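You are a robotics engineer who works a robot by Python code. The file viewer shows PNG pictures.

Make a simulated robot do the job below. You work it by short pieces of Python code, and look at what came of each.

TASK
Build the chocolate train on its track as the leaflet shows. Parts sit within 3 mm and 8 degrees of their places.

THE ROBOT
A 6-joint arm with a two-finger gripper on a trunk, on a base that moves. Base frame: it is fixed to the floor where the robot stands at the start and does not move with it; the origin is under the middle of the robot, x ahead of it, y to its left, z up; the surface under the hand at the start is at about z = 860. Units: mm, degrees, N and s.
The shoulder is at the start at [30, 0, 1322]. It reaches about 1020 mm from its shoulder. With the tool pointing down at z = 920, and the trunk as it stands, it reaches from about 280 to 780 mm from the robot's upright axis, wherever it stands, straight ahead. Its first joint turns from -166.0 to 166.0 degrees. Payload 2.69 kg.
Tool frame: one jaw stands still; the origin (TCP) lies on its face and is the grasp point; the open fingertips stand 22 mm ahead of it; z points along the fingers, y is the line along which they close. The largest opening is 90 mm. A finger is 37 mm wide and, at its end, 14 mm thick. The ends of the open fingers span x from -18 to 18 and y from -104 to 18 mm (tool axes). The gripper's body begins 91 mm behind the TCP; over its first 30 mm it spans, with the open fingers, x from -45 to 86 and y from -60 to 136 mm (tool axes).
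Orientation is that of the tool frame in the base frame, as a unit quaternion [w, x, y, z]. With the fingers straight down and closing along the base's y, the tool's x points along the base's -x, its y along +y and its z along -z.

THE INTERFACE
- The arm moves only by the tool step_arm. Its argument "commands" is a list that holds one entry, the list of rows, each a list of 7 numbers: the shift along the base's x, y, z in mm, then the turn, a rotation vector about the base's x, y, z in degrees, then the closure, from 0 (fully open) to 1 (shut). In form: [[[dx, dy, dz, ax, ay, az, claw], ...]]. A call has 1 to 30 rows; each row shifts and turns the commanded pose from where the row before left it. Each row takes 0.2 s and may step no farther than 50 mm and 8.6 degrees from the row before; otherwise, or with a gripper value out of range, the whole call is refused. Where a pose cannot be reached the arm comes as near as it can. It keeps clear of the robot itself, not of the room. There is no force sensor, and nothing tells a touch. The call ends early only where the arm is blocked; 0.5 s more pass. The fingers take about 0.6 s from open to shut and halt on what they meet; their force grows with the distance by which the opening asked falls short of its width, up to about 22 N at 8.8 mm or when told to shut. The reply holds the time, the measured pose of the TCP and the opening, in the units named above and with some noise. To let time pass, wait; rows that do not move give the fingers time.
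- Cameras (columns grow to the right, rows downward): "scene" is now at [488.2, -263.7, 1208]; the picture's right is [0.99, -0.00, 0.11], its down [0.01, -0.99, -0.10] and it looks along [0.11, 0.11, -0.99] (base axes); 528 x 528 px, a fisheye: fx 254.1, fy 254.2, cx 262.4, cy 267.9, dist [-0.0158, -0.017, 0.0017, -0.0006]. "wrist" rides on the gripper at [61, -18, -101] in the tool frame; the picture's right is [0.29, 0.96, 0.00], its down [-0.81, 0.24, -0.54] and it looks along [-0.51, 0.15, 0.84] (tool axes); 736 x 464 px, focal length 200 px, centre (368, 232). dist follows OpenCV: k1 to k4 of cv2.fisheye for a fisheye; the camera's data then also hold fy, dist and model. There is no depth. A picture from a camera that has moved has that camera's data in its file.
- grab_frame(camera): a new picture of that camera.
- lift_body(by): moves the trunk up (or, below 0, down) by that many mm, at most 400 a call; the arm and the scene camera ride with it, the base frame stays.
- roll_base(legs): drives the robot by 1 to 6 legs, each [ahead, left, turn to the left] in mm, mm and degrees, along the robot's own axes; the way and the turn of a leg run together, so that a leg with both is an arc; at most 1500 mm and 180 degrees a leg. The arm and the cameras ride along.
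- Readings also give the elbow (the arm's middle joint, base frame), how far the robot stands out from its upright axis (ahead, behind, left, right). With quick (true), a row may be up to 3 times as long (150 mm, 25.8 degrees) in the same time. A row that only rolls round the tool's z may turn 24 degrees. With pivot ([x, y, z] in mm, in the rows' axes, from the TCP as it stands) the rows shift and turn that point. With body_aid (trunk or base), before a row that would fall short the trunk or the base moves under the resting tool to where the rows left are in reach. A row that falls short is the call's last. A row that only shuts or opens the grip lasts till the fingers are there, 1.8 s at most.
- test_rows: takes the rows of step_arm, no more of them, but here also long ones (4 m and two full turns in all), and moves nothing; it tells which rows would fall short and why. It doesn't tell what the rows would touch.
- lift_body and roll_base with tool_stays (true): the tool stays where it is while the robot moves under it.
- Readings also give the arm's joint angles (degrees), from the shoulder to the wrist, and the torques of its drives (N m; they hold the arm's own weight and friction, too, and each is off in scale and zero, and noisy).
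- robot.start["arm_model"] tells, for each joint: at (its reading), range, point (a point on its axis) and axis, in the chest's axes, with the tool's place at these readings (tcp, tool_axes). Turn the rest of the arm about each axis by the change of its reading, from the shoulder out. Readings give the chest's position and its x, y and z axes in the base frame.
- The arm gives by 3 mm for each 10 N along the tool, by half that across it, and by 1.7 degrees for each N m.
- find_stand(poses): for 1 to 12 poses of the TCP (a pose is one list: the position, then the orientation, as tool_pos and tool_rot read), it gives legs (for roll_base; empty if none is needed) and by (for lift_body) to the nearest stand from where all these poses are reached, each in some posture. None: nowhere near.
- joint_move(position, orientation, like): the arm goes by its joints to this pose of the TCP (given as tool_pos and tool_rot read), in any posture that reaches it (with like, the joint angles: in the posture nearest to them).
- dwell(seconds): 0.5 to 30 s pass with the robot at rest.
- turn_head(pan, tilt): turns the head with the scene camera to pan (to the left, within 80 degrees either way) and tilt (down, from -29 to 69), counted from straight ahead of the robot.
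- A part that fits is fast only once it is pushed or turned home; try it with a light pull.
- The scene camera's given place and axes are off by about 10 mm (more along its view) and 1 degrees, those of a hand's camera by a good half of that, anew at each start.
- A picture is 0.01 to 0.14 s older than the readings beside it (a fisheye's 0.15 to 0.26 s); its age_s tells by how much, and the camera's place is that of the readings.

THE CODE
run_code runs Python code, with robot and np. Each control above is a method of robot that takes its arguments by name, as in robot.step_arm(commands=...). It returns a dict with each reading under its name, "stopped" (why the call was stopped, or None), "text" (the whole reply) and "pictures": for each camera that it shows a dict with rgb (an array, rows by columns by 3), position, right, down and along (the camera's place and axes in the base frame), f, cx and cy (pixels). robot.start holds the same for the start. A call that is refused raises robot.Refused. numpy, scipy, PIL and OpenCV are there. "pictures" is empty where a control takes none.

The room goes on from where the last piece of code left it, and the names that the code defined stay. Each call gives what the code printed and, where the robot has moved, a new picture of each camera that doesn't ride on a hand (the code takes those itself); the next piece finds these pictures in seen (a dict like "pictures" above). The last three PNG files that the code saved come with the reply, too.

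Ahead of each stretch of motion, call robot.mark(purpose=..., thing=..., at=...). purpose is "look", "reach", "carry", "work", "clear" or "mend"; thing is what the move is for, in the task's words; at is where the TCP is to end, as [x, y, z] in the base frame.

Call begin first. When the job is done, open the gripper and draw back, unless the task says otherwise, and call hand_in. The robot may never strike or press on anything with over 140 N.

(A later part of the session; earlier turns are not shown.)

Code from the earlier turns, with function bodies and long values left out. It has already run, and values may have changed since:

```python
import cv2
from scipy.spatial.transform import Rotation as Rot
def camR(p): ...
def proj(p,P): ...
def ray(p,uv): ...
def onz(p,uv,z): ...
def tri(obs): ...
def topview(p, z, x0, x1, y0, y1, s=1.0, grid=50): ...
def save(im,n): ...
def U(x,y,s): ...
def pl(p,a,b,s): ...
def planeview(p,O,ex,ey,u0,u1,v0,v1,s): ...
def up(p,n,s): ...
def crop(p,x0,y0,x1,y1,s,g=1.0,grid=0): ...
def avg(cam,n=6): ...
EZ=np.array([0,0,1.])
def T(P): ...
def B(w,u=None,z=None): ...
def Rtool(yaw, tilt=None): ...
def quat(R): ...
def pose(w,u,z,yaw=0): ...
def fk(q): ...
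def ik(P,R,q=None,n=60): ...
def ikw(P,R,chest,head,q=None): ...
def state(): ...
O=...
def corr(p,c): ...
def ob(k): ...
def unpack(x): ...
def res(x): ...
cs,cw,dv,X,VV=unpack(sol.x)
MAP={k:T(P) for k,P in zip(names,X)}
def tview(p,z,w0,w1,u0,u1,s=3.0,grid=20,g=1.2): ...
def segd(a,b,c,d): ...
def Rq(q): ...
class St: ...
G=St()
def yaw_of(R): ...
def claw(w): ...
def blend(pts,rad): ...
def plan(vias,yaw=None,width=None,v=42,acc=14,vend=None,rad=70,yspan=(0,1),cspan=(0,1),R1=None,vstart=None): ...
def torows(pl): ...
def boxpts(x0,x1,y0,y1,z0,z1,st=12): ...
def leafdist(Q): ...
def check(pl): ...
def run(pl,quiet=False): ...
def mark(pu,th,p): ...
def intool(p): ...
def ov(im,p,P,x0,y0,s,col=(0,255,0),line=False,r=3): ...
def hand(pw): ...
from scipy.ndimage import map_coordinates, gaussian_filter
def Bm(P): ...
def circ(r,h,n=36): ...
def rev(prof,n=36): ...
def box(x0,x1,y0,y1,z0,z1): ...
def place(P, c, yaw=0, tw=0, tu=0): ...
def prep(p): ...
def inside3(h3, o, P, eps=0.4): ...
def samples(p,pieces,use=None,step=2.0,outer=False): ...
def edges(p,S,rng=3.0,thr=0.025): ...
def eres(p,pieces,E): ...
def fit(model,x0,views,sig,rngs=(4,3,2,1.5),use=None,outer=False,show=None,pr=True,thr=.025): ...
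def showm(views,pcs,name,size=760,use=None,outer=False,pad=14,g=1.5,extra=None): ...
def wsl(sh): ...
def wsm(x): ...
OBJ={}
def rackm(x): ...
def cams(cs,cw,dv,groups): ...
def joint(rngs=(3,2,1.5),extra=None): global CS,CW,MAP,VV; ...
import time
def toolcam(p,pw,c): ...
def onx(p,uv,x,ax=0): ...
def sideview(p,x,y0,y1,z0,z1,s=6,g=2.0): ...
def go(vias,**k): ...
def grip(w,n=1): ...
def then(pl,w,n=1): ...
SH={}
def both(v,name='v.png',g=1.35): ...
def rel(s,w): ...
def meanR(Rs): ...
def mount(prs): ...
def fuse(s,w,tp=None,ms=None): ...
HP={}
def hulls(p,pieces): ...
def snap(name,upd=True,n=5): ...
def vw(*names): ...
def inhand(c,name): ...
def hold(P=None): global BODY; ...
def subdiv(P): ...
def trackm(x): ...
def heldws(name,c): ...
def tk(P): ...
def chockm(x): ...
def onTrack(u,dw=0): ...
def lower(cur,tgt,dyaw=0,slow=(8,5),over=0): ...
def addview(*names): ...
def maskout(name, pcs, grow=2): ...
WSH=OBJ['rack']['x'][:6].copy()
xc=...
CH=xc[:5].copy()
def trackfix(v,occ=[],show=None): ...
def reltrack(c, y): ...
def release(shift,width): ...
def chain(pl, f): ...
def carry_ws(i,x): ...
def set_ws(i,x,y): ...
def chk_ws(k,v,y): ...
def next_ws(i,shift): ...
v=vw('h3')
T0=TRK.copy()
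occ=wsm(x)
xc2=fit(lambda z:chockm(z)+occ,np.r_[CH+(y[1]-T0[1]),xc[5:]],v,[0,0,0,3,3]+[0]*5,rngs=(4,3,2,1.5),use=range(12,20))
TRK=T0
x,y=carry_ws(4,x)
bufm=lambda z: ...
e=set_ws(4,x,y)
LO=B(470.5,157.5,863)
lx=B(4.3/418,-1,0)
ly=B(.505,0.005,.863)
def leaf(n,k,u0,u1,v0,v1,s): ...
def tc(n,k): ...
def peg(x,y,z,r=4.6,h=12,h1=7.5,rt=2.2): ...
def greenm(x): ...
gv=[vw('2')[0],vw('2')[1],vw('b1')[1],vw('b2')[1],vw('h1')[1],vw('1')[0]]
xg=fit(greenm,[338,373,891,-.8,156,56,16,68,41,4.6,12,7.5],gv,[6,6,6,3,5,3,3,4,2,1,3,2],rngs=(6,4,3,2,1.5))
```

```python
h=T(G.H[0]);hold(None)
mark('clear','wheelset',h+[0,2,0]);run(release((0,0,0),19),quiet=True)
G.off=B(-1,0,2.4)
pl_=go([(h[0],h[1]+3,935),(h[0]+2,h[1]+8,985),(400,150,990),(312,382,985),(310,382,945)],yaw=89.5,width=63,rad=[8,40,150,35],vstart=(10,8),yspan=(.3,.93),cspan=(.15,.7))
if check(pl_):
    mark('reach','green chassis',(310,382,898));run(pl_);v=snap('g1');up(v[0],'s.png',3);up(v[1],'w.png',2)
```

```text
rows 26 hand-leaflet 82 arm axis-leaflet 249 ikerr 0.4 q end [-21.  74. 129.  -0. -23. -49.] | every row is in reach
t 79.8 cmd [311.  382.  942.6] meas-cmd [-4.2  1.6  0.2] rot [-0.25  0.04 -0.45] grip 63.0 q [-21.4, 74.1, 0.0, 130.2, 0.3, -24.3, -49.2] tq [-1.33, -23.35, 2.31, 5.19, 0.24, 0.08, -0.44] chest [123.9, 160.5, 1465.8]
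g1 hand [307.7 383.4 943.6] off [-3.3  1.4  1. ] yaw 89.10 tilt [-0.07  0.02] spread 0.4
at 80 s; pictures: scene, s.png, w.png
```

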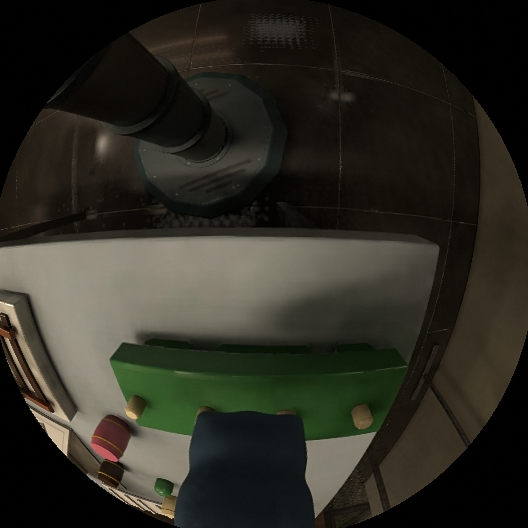

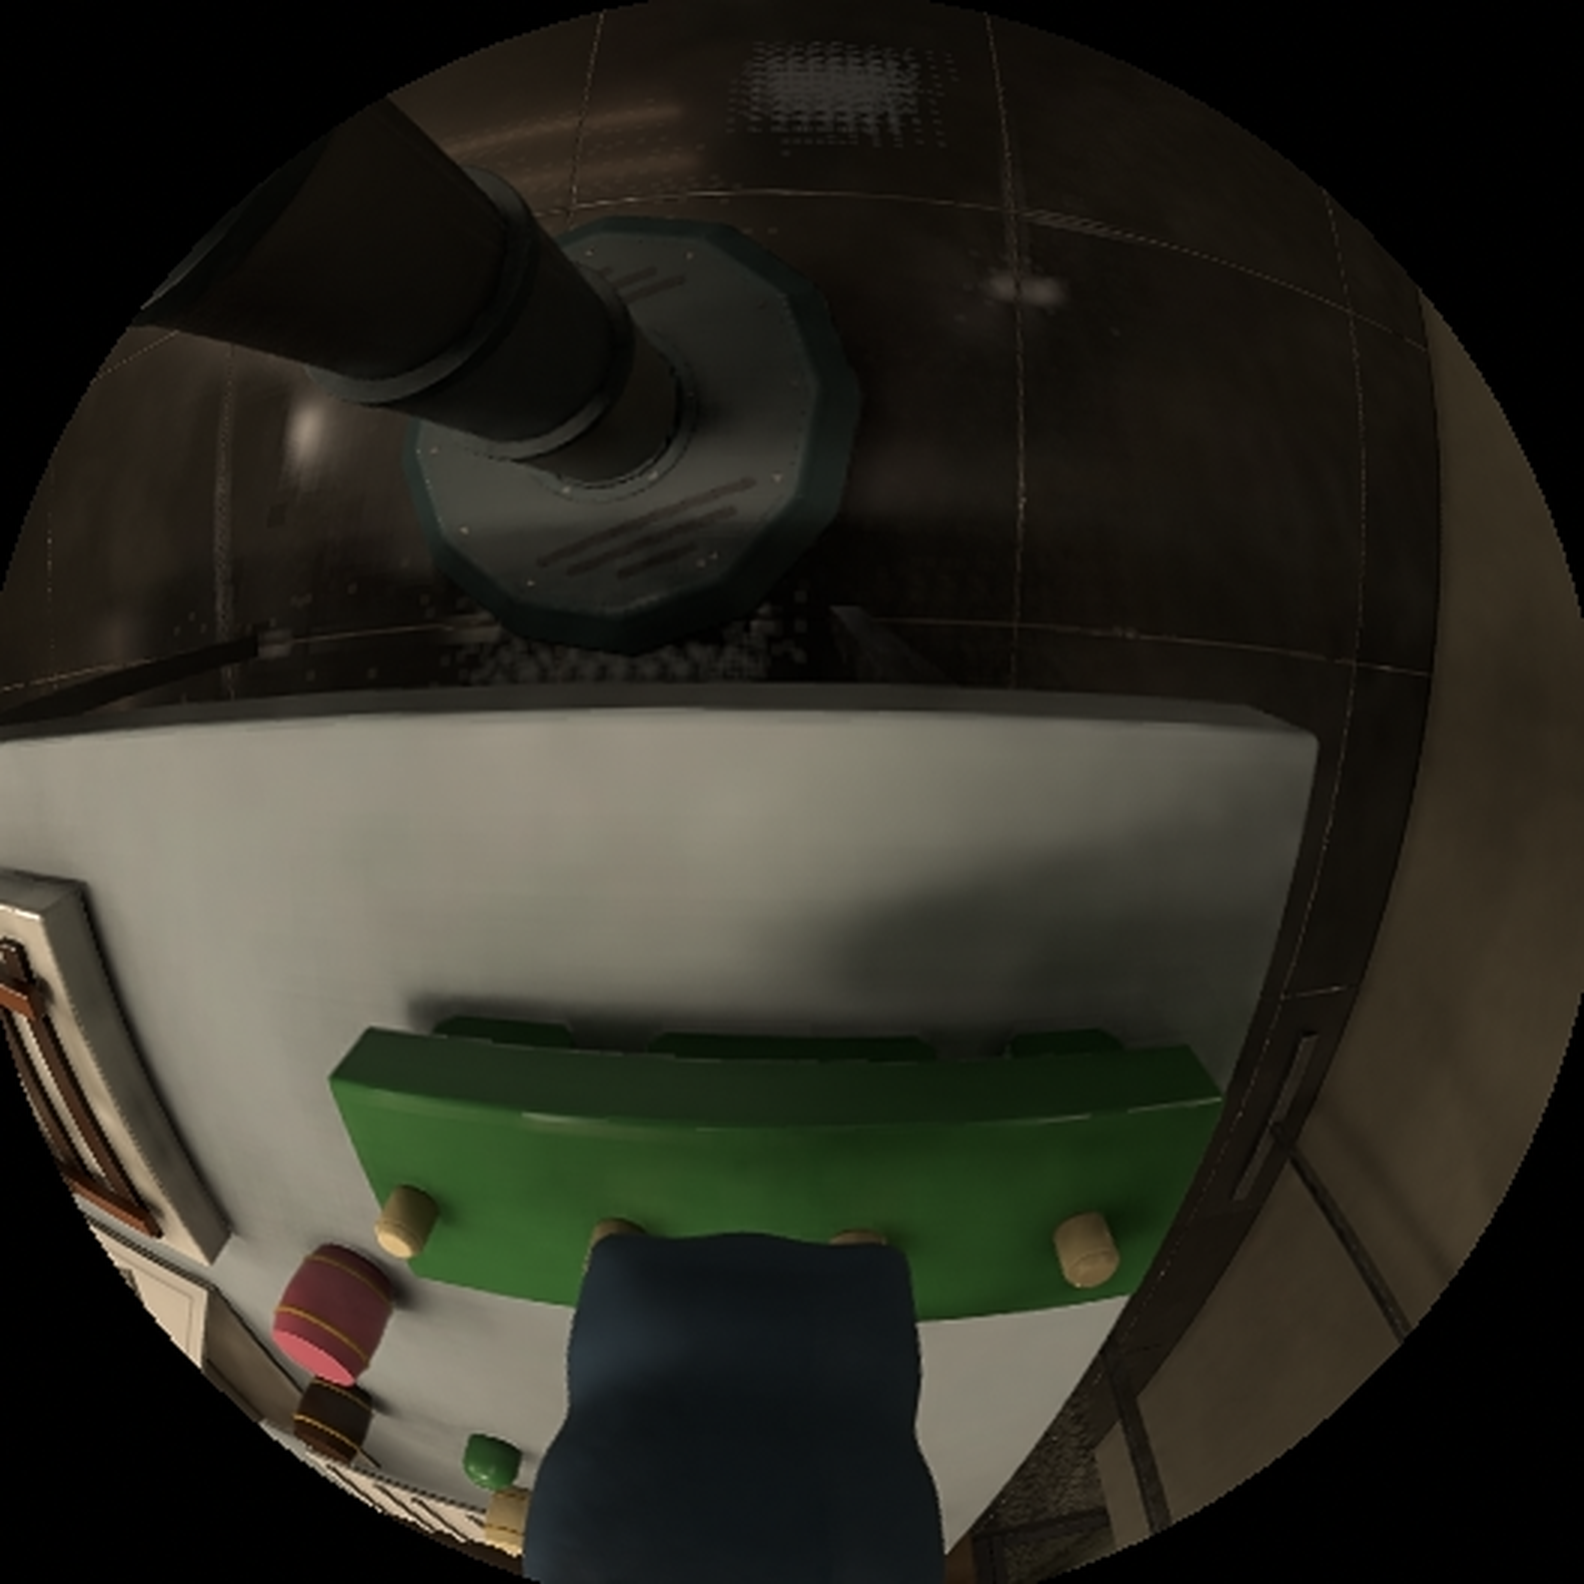

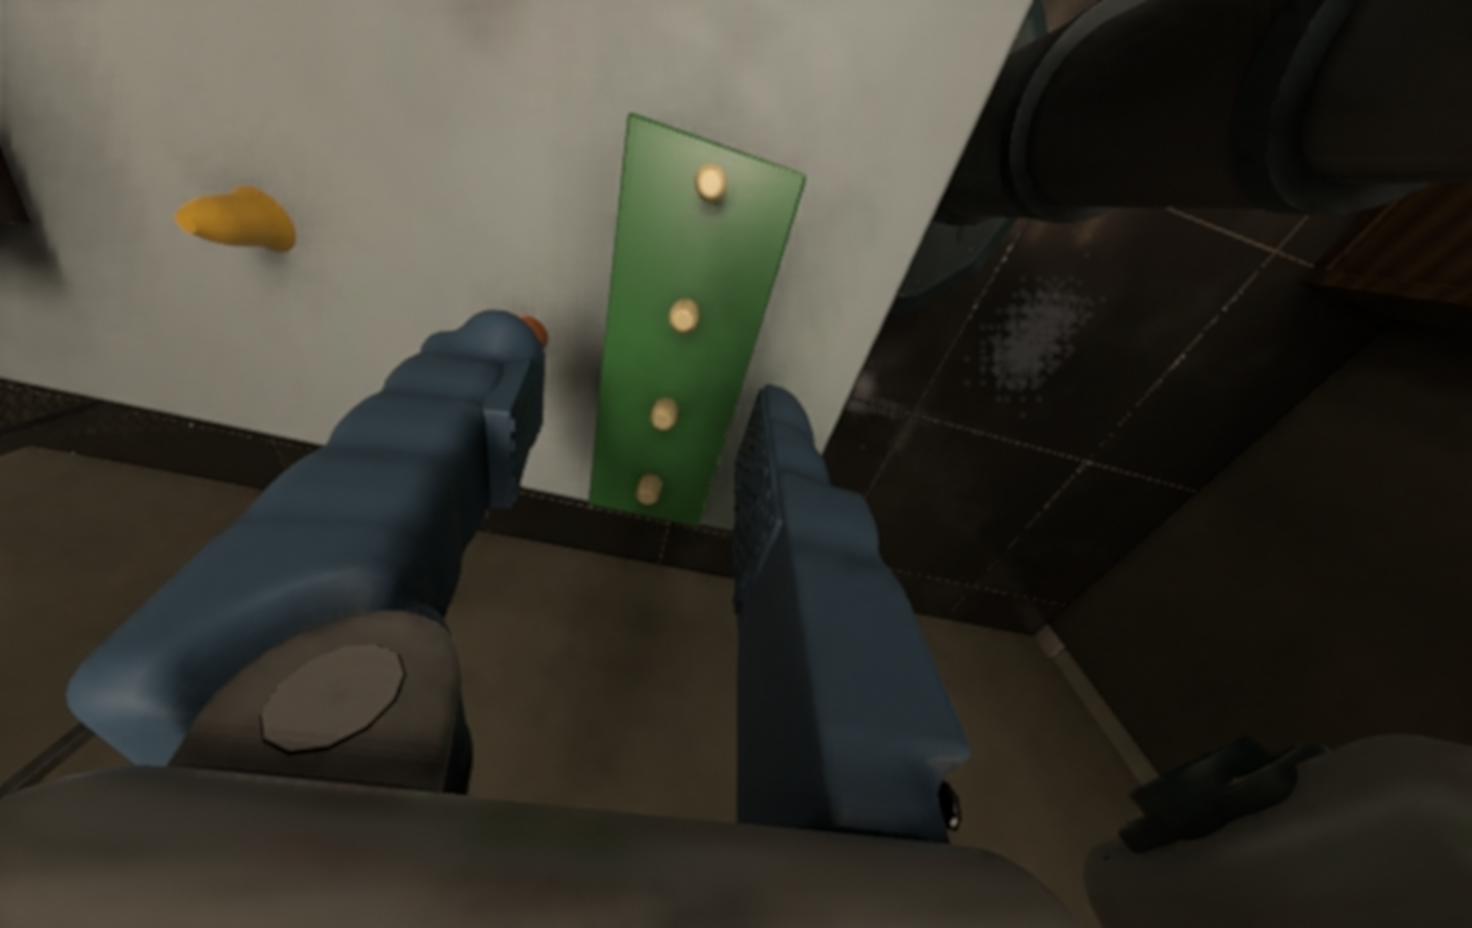

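```python
def peg(x,y,z,r=4.8,h=12.3,h1=9,rt=3.3): return rev([(r,z),(r,z+h1),(rt,z+h)],20)+[x,y,0]
def greenl(sh):
    L,W,t,p0,pp,r,h,h1,rt=sh
    return [box(-W/2,W/2,-L/2,L/2,-t,0)]+[peg(0,p0-pp*k,0,r,h,h1,rt) for k in range(4)]
def greenm(x): return [place(P,x[:3],x[3],x[4],x[5]) for P in greenl(x[6:])]
xg=fit(greenm,[339,380,890,-.5,0,0,155.5,55,17,58,41,4.8,12.3,9,3.3],vw('g1'),[6,6,6,3,0,0,5,3,3,4,2,1,3,2,1],rngs=(9,6,4,3,2,1.5),show='a.png')
addview('g1');SH['h1m']=maskout('h1',wsm(np.r_[355.5,70.6,939.7,-.3,0,WSH])+wsm(np.r_[onTrack(CH[0]),910.7,-.4,0,WSH]));addview('h1m')
O['tFL']['Sg1']=(1319,738);O['tFL']['Wb1']=(1474,352)
OBJ['green']=dict(m=greenm,x=xg.copy(),sig=np.r_[9,9,9,2,0,0,np.ones(9)*2],views=['Sg1','Wg1','Wb1','Wb2','Wh1m','S2','W2'],use=None,outer=False)
OBJ['track']['views']+=['Sh1m','Wh1m','Sg1']
t0=time.time();joint(rngs=(5,3,1.5));print(time.time()-t0)
for k in OBJ: print(k,OBJ[k]['x'][:15].round(2))
print({k:MAP[k].round(1).tolist() for k in('tFL','tBL','stand','rack1','cream','dome')})
showm([VV[k] for k in('Sg1','Wg1','Wb1','S2')],greenm(OBJ['green']['x']),'b.png')
```

```text
[338.0, 385.6, 891.5, -0.6, 0.0, 0.0, 150.9, 56.2, 16.8, 54.6, 40.1, 4.7, 22.3, 9.7, 0.9] n [326, 360] med [0.19, 0.14]
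CS [ 3.82 -2.82 23.2   0.15  0.26  1.12] +- [0.45 0.39 0.43 0.04 0.03 0.05]
CW [-2.19 -0.84 -2.27  0.89  0.42 -0.59] +- [0.39 0.45 0.39 0.03 0.04 0.04]
{'0': [0.45, -0.19, 0.12, -0.01, -0.04, 0.01], '1': [-0.29, 0.19, 0.1, 0.04, -0.02, 0.05], '2': [0.24, 0.4, -0.16, -0.01, -0.05, 0.13], '3': [1.02, -1.12, -0.71, -0.03, -0.06, -0.06], '4': [-0.13, -0.46, 0.15, 0.1, -0.04, 0.04], 'a1': [-0.92, 0.73, 0.42, -0.07, 0.14, -0.08], 'b1': [-0.12, 0.81, -0.04, -0.08, -0.03, 0.0], 'b2': [0.12, 0.13, 0.73, 0.11, 0.07, -0.04], 'g1': [-0.2, -0.17, -0.87, -0.09, -0.07, -0.02], 'h1m': [-0.16, -0.34, 0.26, 0.03, -0.1, -0.0]}
rack {'S2': (377, 0.2), 'S3': (1034, 0.14), 'S4': (915, 0.14), 'W4': (576, 0.25), 'Sa1': (1059, 0.18), 'Wa1': (880, 0.27), 'S1': (306, 0.2)}
track {'Sb1': (518, 0.16), 'Wb1': (1088, 0.2), 'Sb2': (410, 0.25), 'Wb2': (1035, 0.18), 'S0': (823, 0.16), 'W0': (924, 0.32), 'S2': (595, 0.15), 'Sh1m': (593, 0.18), 'Wh1m': (1229, 0.17), 'Sg1': (70, 0.21)}
green {'Sg1': (218, 0.16), 'Wg1': (241, 0.17), 'Wb1': (191, 0.21), 'Wb2': (219, 0.2), 'Wh1m': (188, 0.18), 'S2': (81, 0.41), 'W2': (96, 0.25)}
96.27300572395325
rack [  5.83  29.99   4.35  23.32  45.77  19.82 749.21 123.08 889.83  -0.67 749.96 186.85 889.85  -0.69 750.66]
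track [355.24 177.55 890.36  -0.5   40.77   6.66   7.31  54.68  13.47   2.63  34.51  14.54]
green [337.81 383.65 890.23  -0.57   0.    -0.   151.57  55.72  17.72  55.01  40.29   4.89  23.13   8.59   0.01]
{'tFL': [255.7, 483.4, 861.2], 'tBL': [829.9, 480.4, 861.2], 'stand': [664.0, 157.6, 860.4], 'rack1': [694.3, 86.6, 868.1], 'cream': [628.0, 257.7, 896.1], 'dome': [551.1, 265.8, 868.0]}
at 80 s; pictures: a.png, b.png
```

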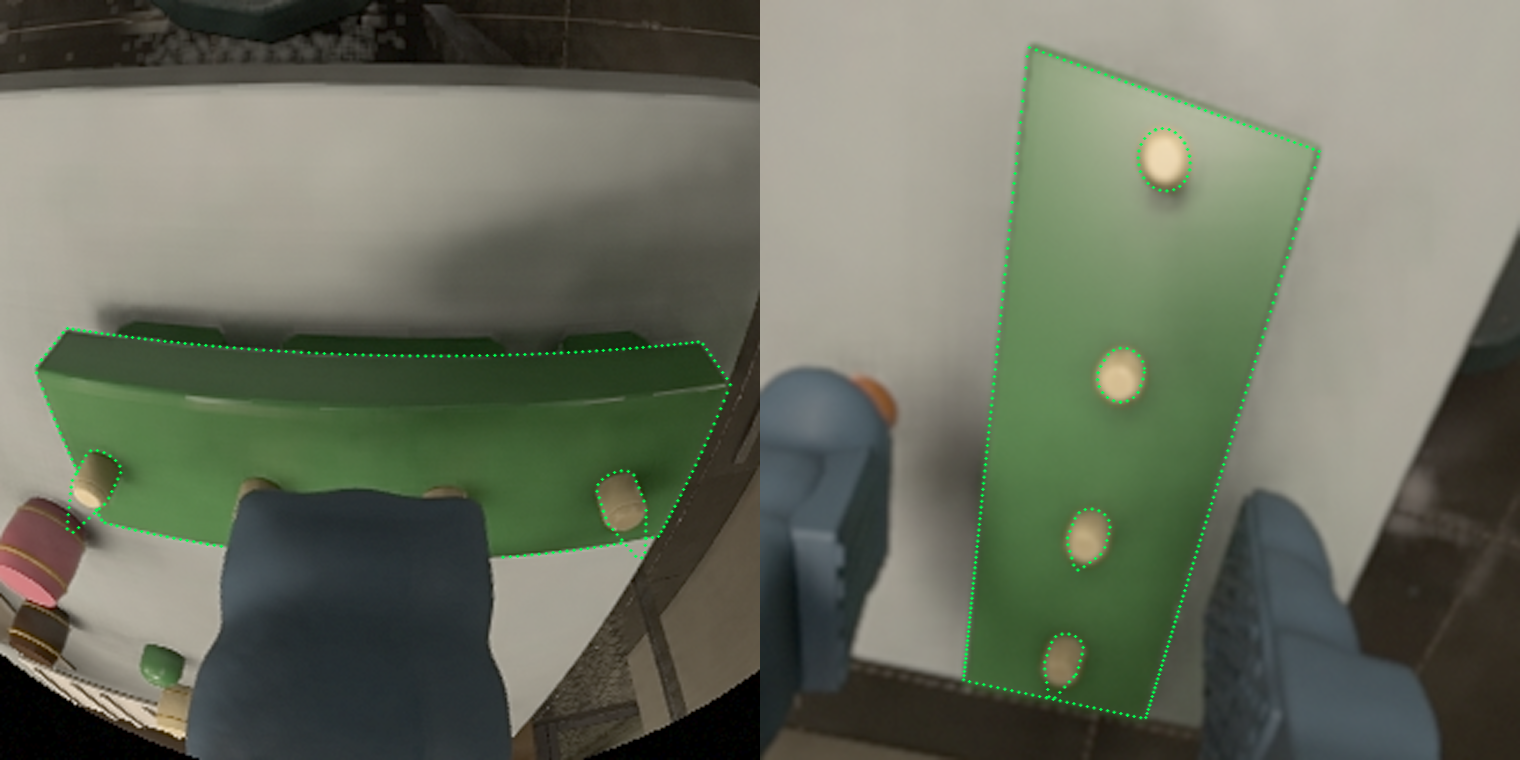

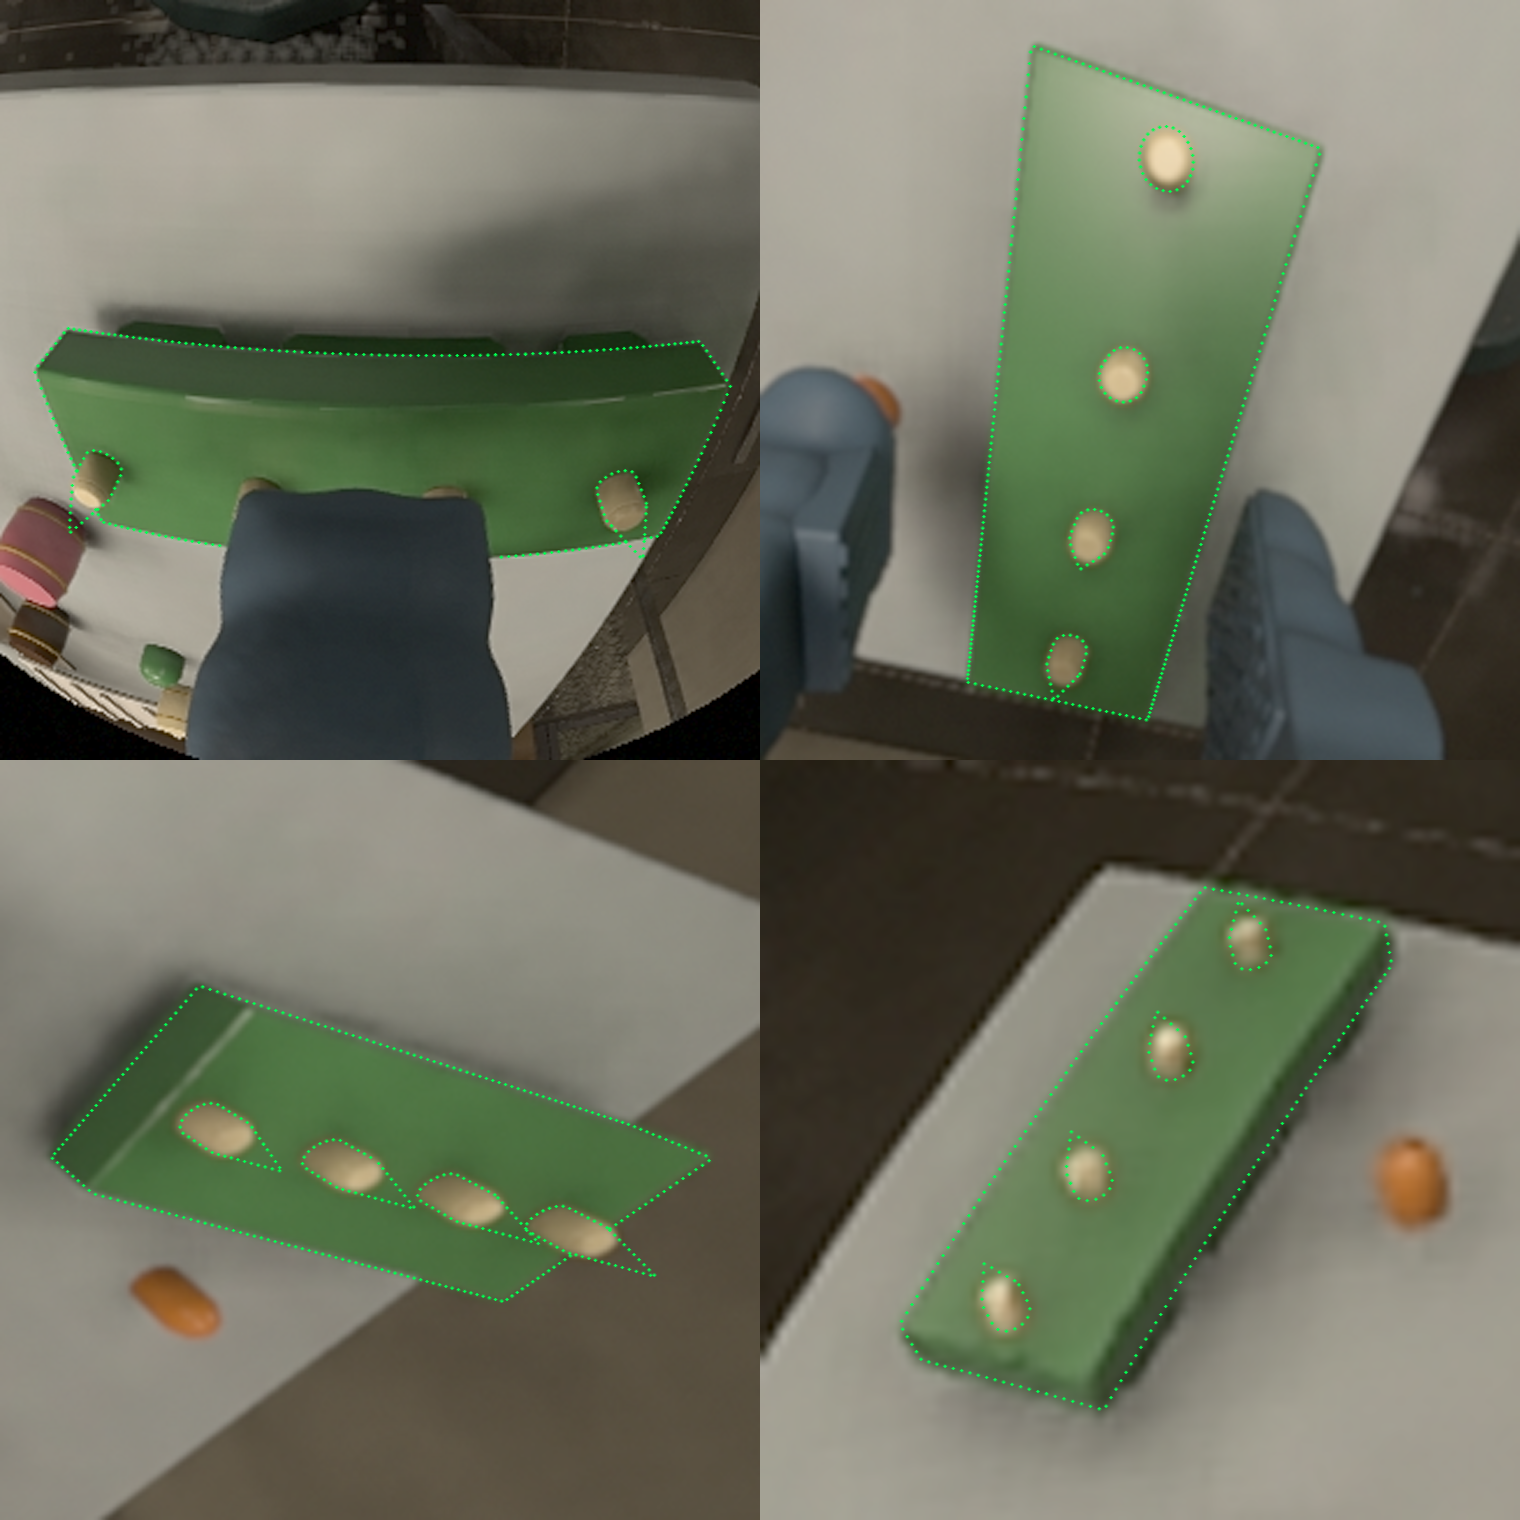

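```python
dT=OBJ['track']['x'][1]-TRK[1];TRK=OBJ['track']['x'].copy();WSH=OBJ['rack']['x'][:6].copy()
def chockm_u(x): return chockm(x)
xc=fit(lambda x:chockm(x),np.r_[CH+dT,xc[5:]],[VV[k] for k in('Sb1','Wb1','S0','W0','Wb2','Wh1m')],[3]*3+[0,0]+[0]*5,rngs=(3,2,1.5),use=range(12));print(CH+dT);CH=CH+dT
xg=OBJ['green']['x'].copy();xg[11:]=[4.8,12.5,9,3.2]
xg=fit(greenm,xg,[VV[k] for k in OBJ['green']['views']],[2,2,2,1,0,0,1,1,1,1,1,.5,.7,1,.5],rngs=(2,1.5,1.5));OBJ['green']['x']=xg.copy();GSH=xg[6:].copy()
def vplane(p,x,off,u0,u1,z0,z1,s=9,g=2.2):
    R=Rot.from_rotvec([0,0,np.radians(x[3])]).as_matrix();O_=Bm(np.array(x[:3])+R@[off,0,0]);ey=Bm(R@[0,1,0])
    im=planeview(p,O_,ey,EZ,u0,u1,z0,z1,s);im=np.ascontiguousarray(((im/255.)**(1/g)*255).astype(np.uint8))
    for y in range(int(np.ceil(u0/10))*10,u1,10):
        cv2.putText(im,str(y),(int((y-u0)*s)-10,12),0,.4,(0,255,255),1)
        for z in range(int(np.ceil(z0/10))*10,z1,10): cv2.drawMarker(im,(int((y-u0)*s),int((z1-z)*s)),(0,255,255),0,4,1)
    for z in range(int(np.ceil(z0/10))*10,z1,10): cv2.putText(im,str(z),(0,int((z1-z)*s)+4),0,.4,(0,255,255),1)
    return im
save(np.vstack([vplane(VV['Sg1'],xg,o,-85,85,-40,8) for o in(-27.9,-22)]),'a.png')
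```

```text
[123.0, 70.5, 18.9, -93.2, -159.7, 7.8, 19.3, 20.5, 6.4, 3.9] n [141, 189, 162, 181, 240, 87] med [0.2, 0.19, 0.23, 0.26, 0.18, 0.22]
[ 123.22221064   70.60629077   19.21386615  -93.19123195 -159.6837965 ]
[337.9, 383.7, 890.2, -0.6, 0.0, -0.0, 151.5, 55.6, 17.9, 55.3, 40.4, 4.9, 11.8, 9.3, 3.5] n [326, 360, 285, 322, 275, 121, 142] med [0.14, 0.18, 0.19, 0.17, 0.15, 0.39, 0.2]
at 80 s; pictures: a.png
```

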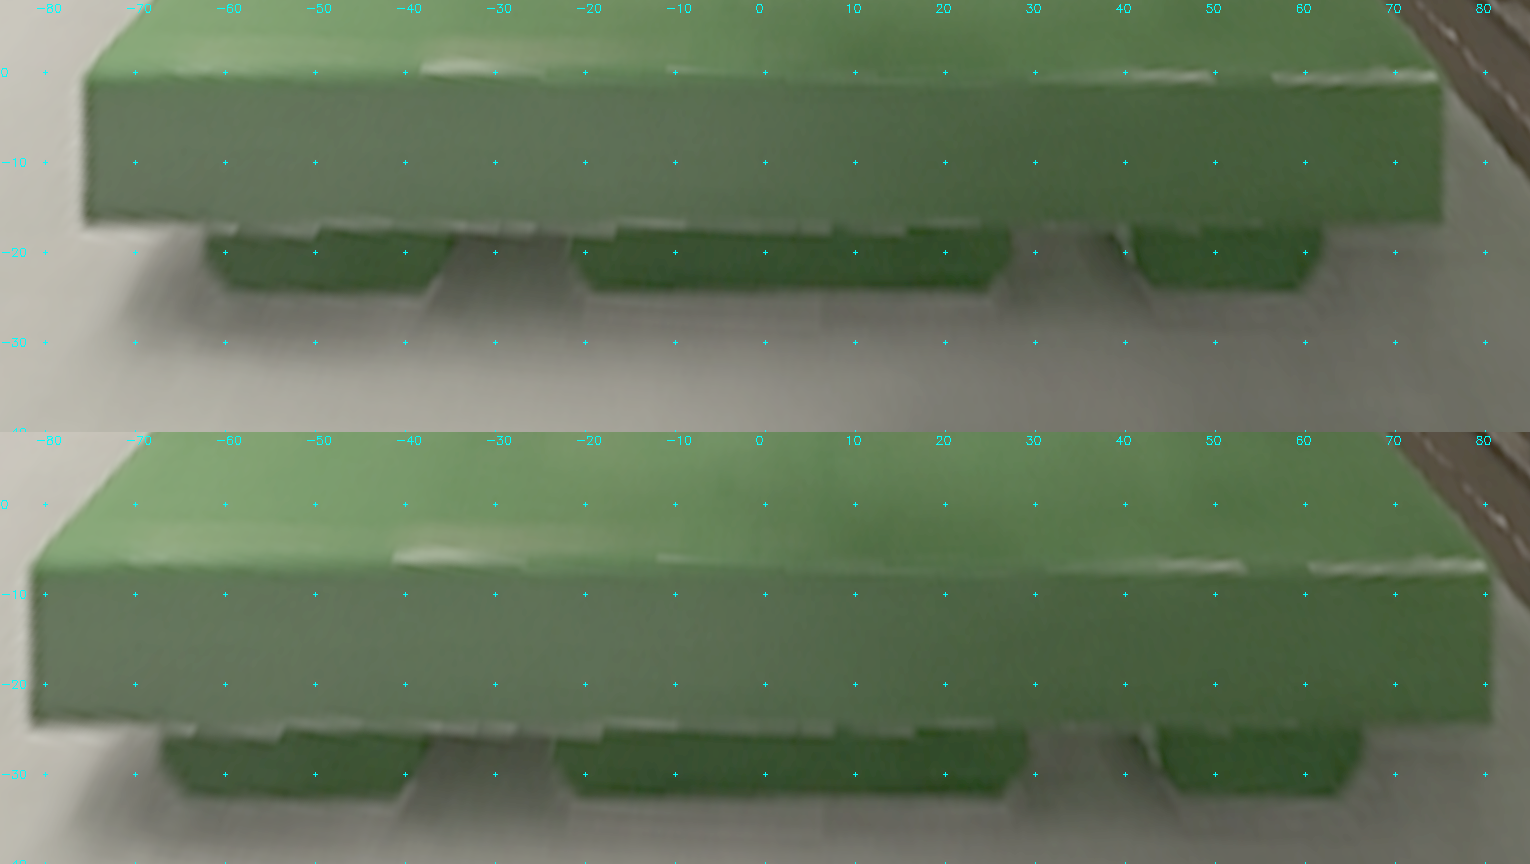

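```python
x=fit(wsm,np.r_[355.5,70.6,939.7,-.3,0,WSH],vw('h1'),[3,3,3,2,2]+[0]*6,pr=False);ihw=inhand(x,'h1');FACE=ihw[1]+WSH[0];print(ihw,'face',FACE,'yaw rel',x[3]-yaw_of(HP['h1'][1]))
xl=fit(greenm,xg,vw('g1'),[3,3,3,1,0,0]+[0]*9,rngs=(3,2,1.5))
t=np.array([xl[0]-27.8-2.5,xl[1]+2.95,xl[2]+8])
pl_=go([(t[0],t[1],925),t],yaw=90+xl[3]+.6,rad=10,v=18,acc=8,vend=(14,7),yspan=(0,.5))
mark('reach','green chassis',t);run(pl_);v=snap('g2');both(v)
xl=fit(greenm,xg,v,[3,3,3,1,0,0]+[0]*9,rngs=(4,3,2,1.5),show='a.png');print(inhand(xl,'g2'))
```

```text
[ 0.33988076 -6.1002593   9.48654723] face -0.2731100619004687 yaw rel -0.16417666075679355
[337.8, 384.2, 891.0, -0.6, 0.0, -0.0, 151.5, 55.6, 17.9, 55.3, 40.4, 4.9, 11.8, 9.3, 3.5] n [327, 358] med [0.17, 0.18]
t 81.3 cmd [310.8 385.8 898. ] meas-cmd [-1.2  0.4 13.1] rot [-0.09  0.07 -0.34] grip 63.0 q [-21.8, 78.8, 0.0, 125.6, -0.1, -24.3, -49.0] tq [-0.07, -14.99, 2.27, -0.27, 0.57, 0.08, -0.41] chest [121.1, 160.5, 1467.0]
g2 hand [308.4 387.1 911.6] off [-2.4  1.4 13.7] yaw 89.61 tilt [-0.01  0.1 ] spread 1.4
[337.8, 385.1, 890.6, -0.5, 0.0, -0.0, 151.5, 55.6, 17.9, 55.3, 40.4, 4.9, 11.8, 9.3, 3.5] n [366, 432] med [0.24, 0.24]
[  1.81172458 -29.41250471  20.95968402]
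at 81 s; pictures: scene, v.png, a.png
```

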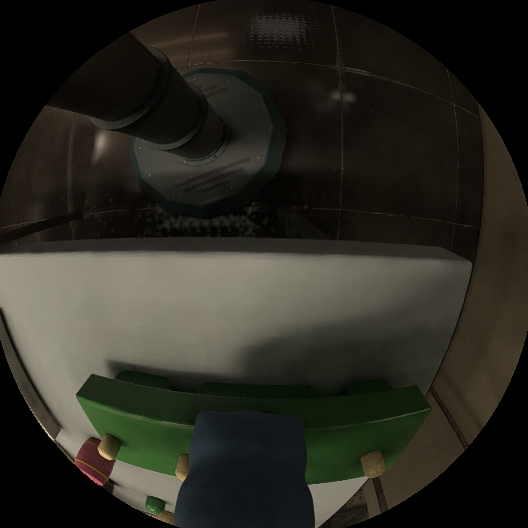

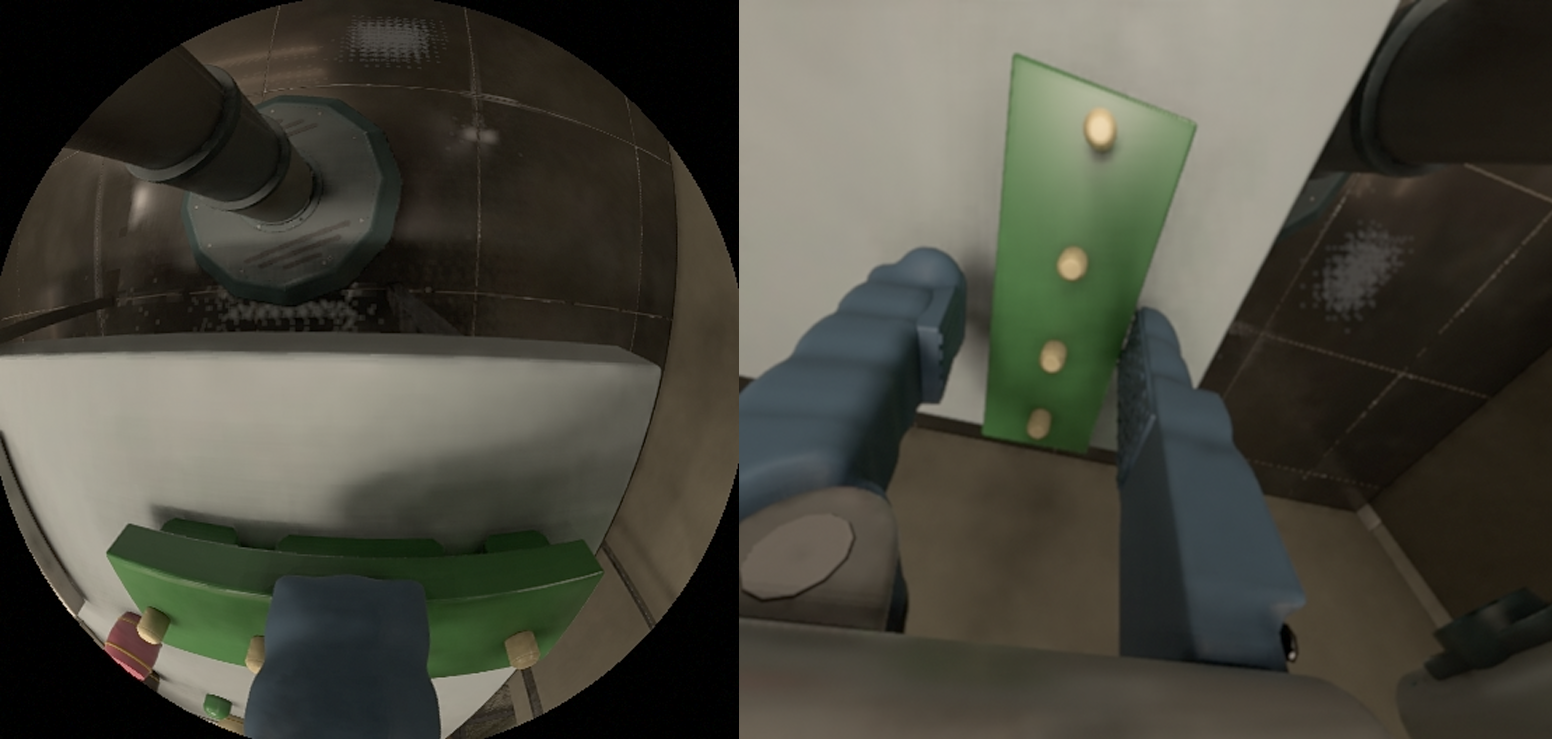

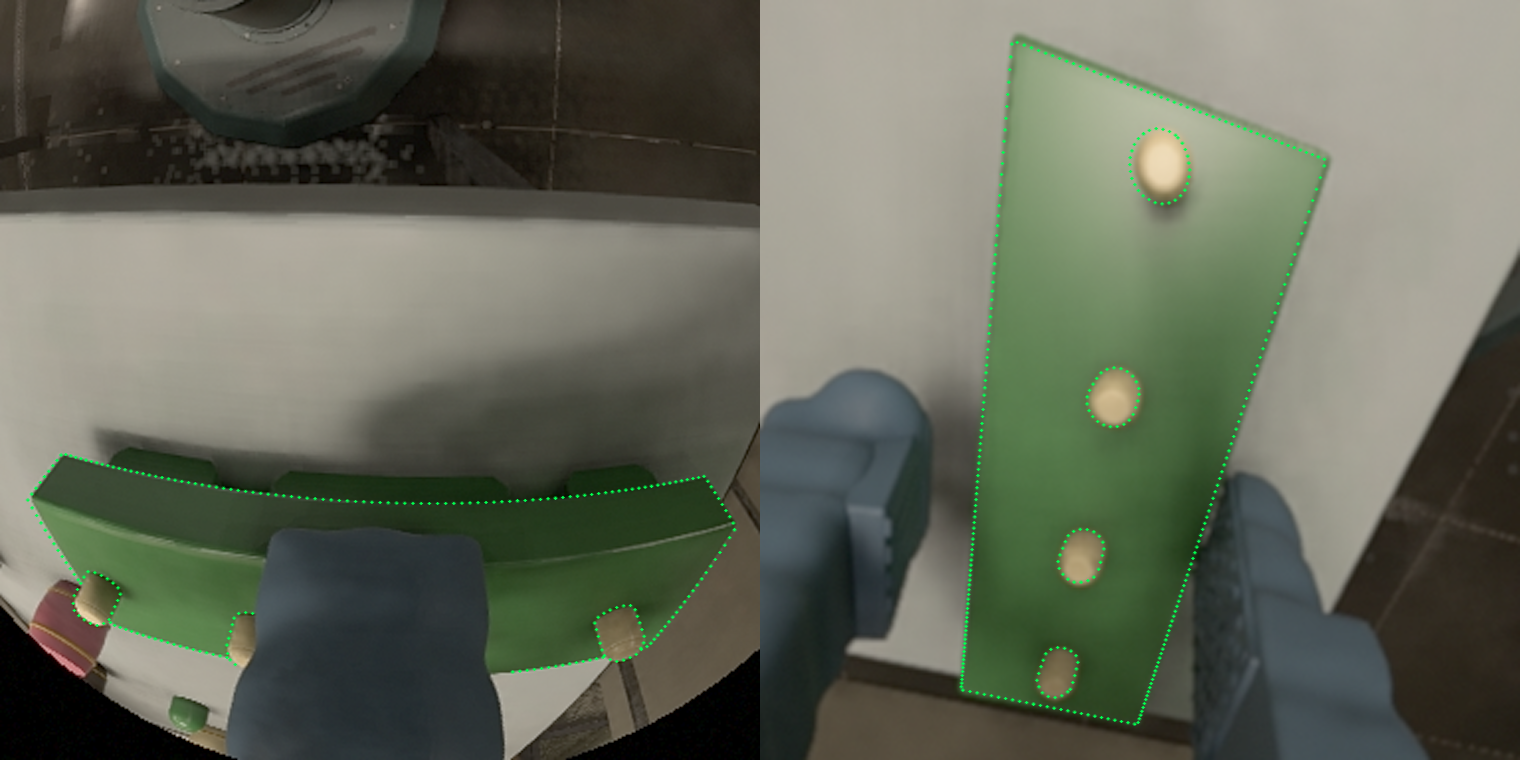

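```python
G.off=B(-2.4,1.4,1.6)
t=np.array([xl[0]-27.8-5.5,xl[1]+2.5,xl[2]+13])
mark('mend','green chassis',t)
c0=G.P.copy();top=B(308.4,387.2,914.5)-G.off;side=B(t[0],t[1],914.5)-G.off;end=B(*t)-G.off
run([((c0+top)/2,G.R,claw(64)),(top,G.R,claw(68)),(side,G.R,claw(68)),(side,G.R,claw(68)),((side+end)/2,G.R,claw(68)),(end,G.R,claw(68))])
v=snap('g3');both(v)
xl=fit(greenm,xg,v,[3,3,3,1,0,0]+[0]*9,rngs=(4,3,2,1.5));print(inhand(xl,'g3'))
```

```text
t 82.7 cmd [306.9 386.2 902. ] meas-cmd [-0.9 -0.6  2.1] rot [-0.12  0.23 -0.18] grip 68.1 q [-22.2, 79.9, 0.0, 125.2, 0.0, -25.0, -48.6] tq [-0.94, -24.46, 2.23, 5.4, 0.23, 0.12, -0.49] chest [124.3, 161.1, 1464.4]
g3 hand [305.4 386.4 903.8] off [-1.5  0.2  1.8] yaw 89.64 tilt [-0.1   0.24] spread 1.6
[337.6, 383.6, 890.3, -0.6, 0.0, -0.0, 151.5, 55.6, 17.9, 55.3, 40.4, 4.9, 11.8, 9.3, 3.5] n [53, 463] med [0.53, 0.13]
[  2.54720788 -32.31755113  13.3123603 ]
at 83 s; pictures: scene, v.png
```

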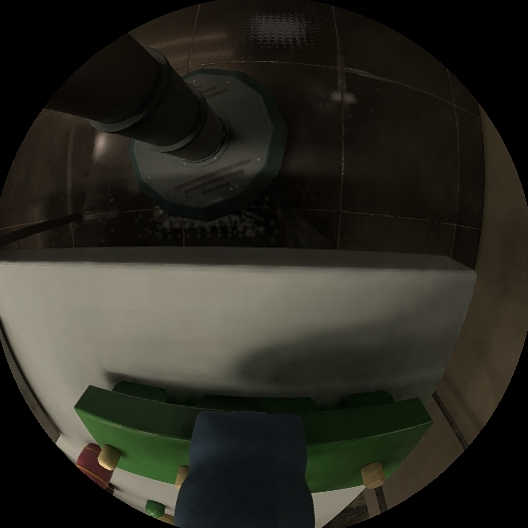

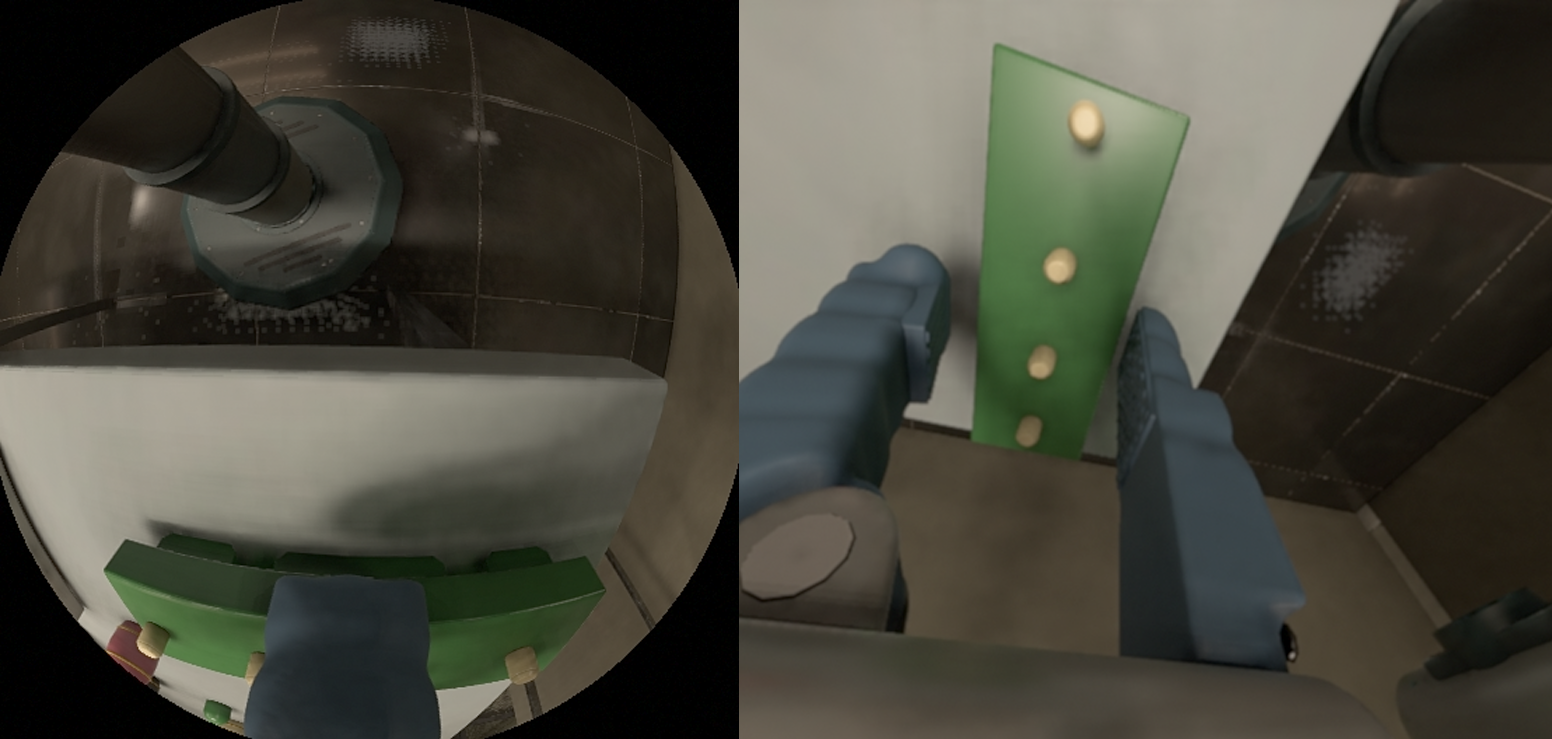

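```python
def prep(p):
    if 'lab' not in p:
        f=(p['rgb'].astype(np.float32)/255)**0.75
        p['lab']=np.stack([gaussian_filter(f[...,i],0.5) for i in range(3)],-1)
        if p.get('model')=='fisheye':
            yy,xx=np.mgrid[:528,:528]; m=(np.hypot(xx-p['cx'],yy-p['cy'])>266).astype(np.uint8)
        else:
            r=gaussian_filter(p['rgb'].astype(np.float32),(1,1,0))
            m=((r[...,2]>r[...,0]*1.18+1)&(r[...,2]>r[...,1])).astype(np.uint8)
            m=cv2.morphologyEx(m,cv2.MORPH_OPEN,np.ones((3,3),np.uint8))
        p['bad']=cv2.dilate(m,np.ones((5,5),np.uint8))
    return p
def closeon(d,w0,w1):
    p1=G.P+d;run([(G.P+.6*d,G.R,claw(w0)),(p1,G.R,claw((w0+w1)/2)),(p1,G.R,claw(w1))])
mark('reach','green chassis',(308.6,386.4,903.8));closeon(B(3,0,0),62,45)
v=snap('g4');both(v)
xl=fit(greenm,xg,v,[3,3,3,1,2,2]+[0]*9,rngs=(4,3,2,1.5),show='a.png');print(inhand(xl,'g4'))
```

```text
t 83.8 cmd [309.9 386.2 902. ] meas-cmd [-1.6  0.8  3.9] rot [-0.25 -0.95 -0.34] grip 48.0 q [-22.4, 79.6, 0.0, 125.5, 1.6, -25.6, -49.9] tq [-1.76, -21.2, 2.22, 3.35, 0.29, 0.07, -0.39] chest [122.8, 160.4, 1465.9]
g4 hand [308.5 386.9 907. ] off [-1.4  0.6  5. ] yaw 89.60 tilt [-0.15 -0.82] spread 0.7
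[338.3, 384.0, 891.7, -0.2, 0.2, 2.6, 151.5, 55.6, 17.9, 55.3, 40.4, 4.9, 11.8, 9.3, 3.5] n [281, 409] med [0.26, 0.28]
[  2.62162695 -29.57877344  15.65217547]
at 84 s; pictures: scene, v.png, a.png
```

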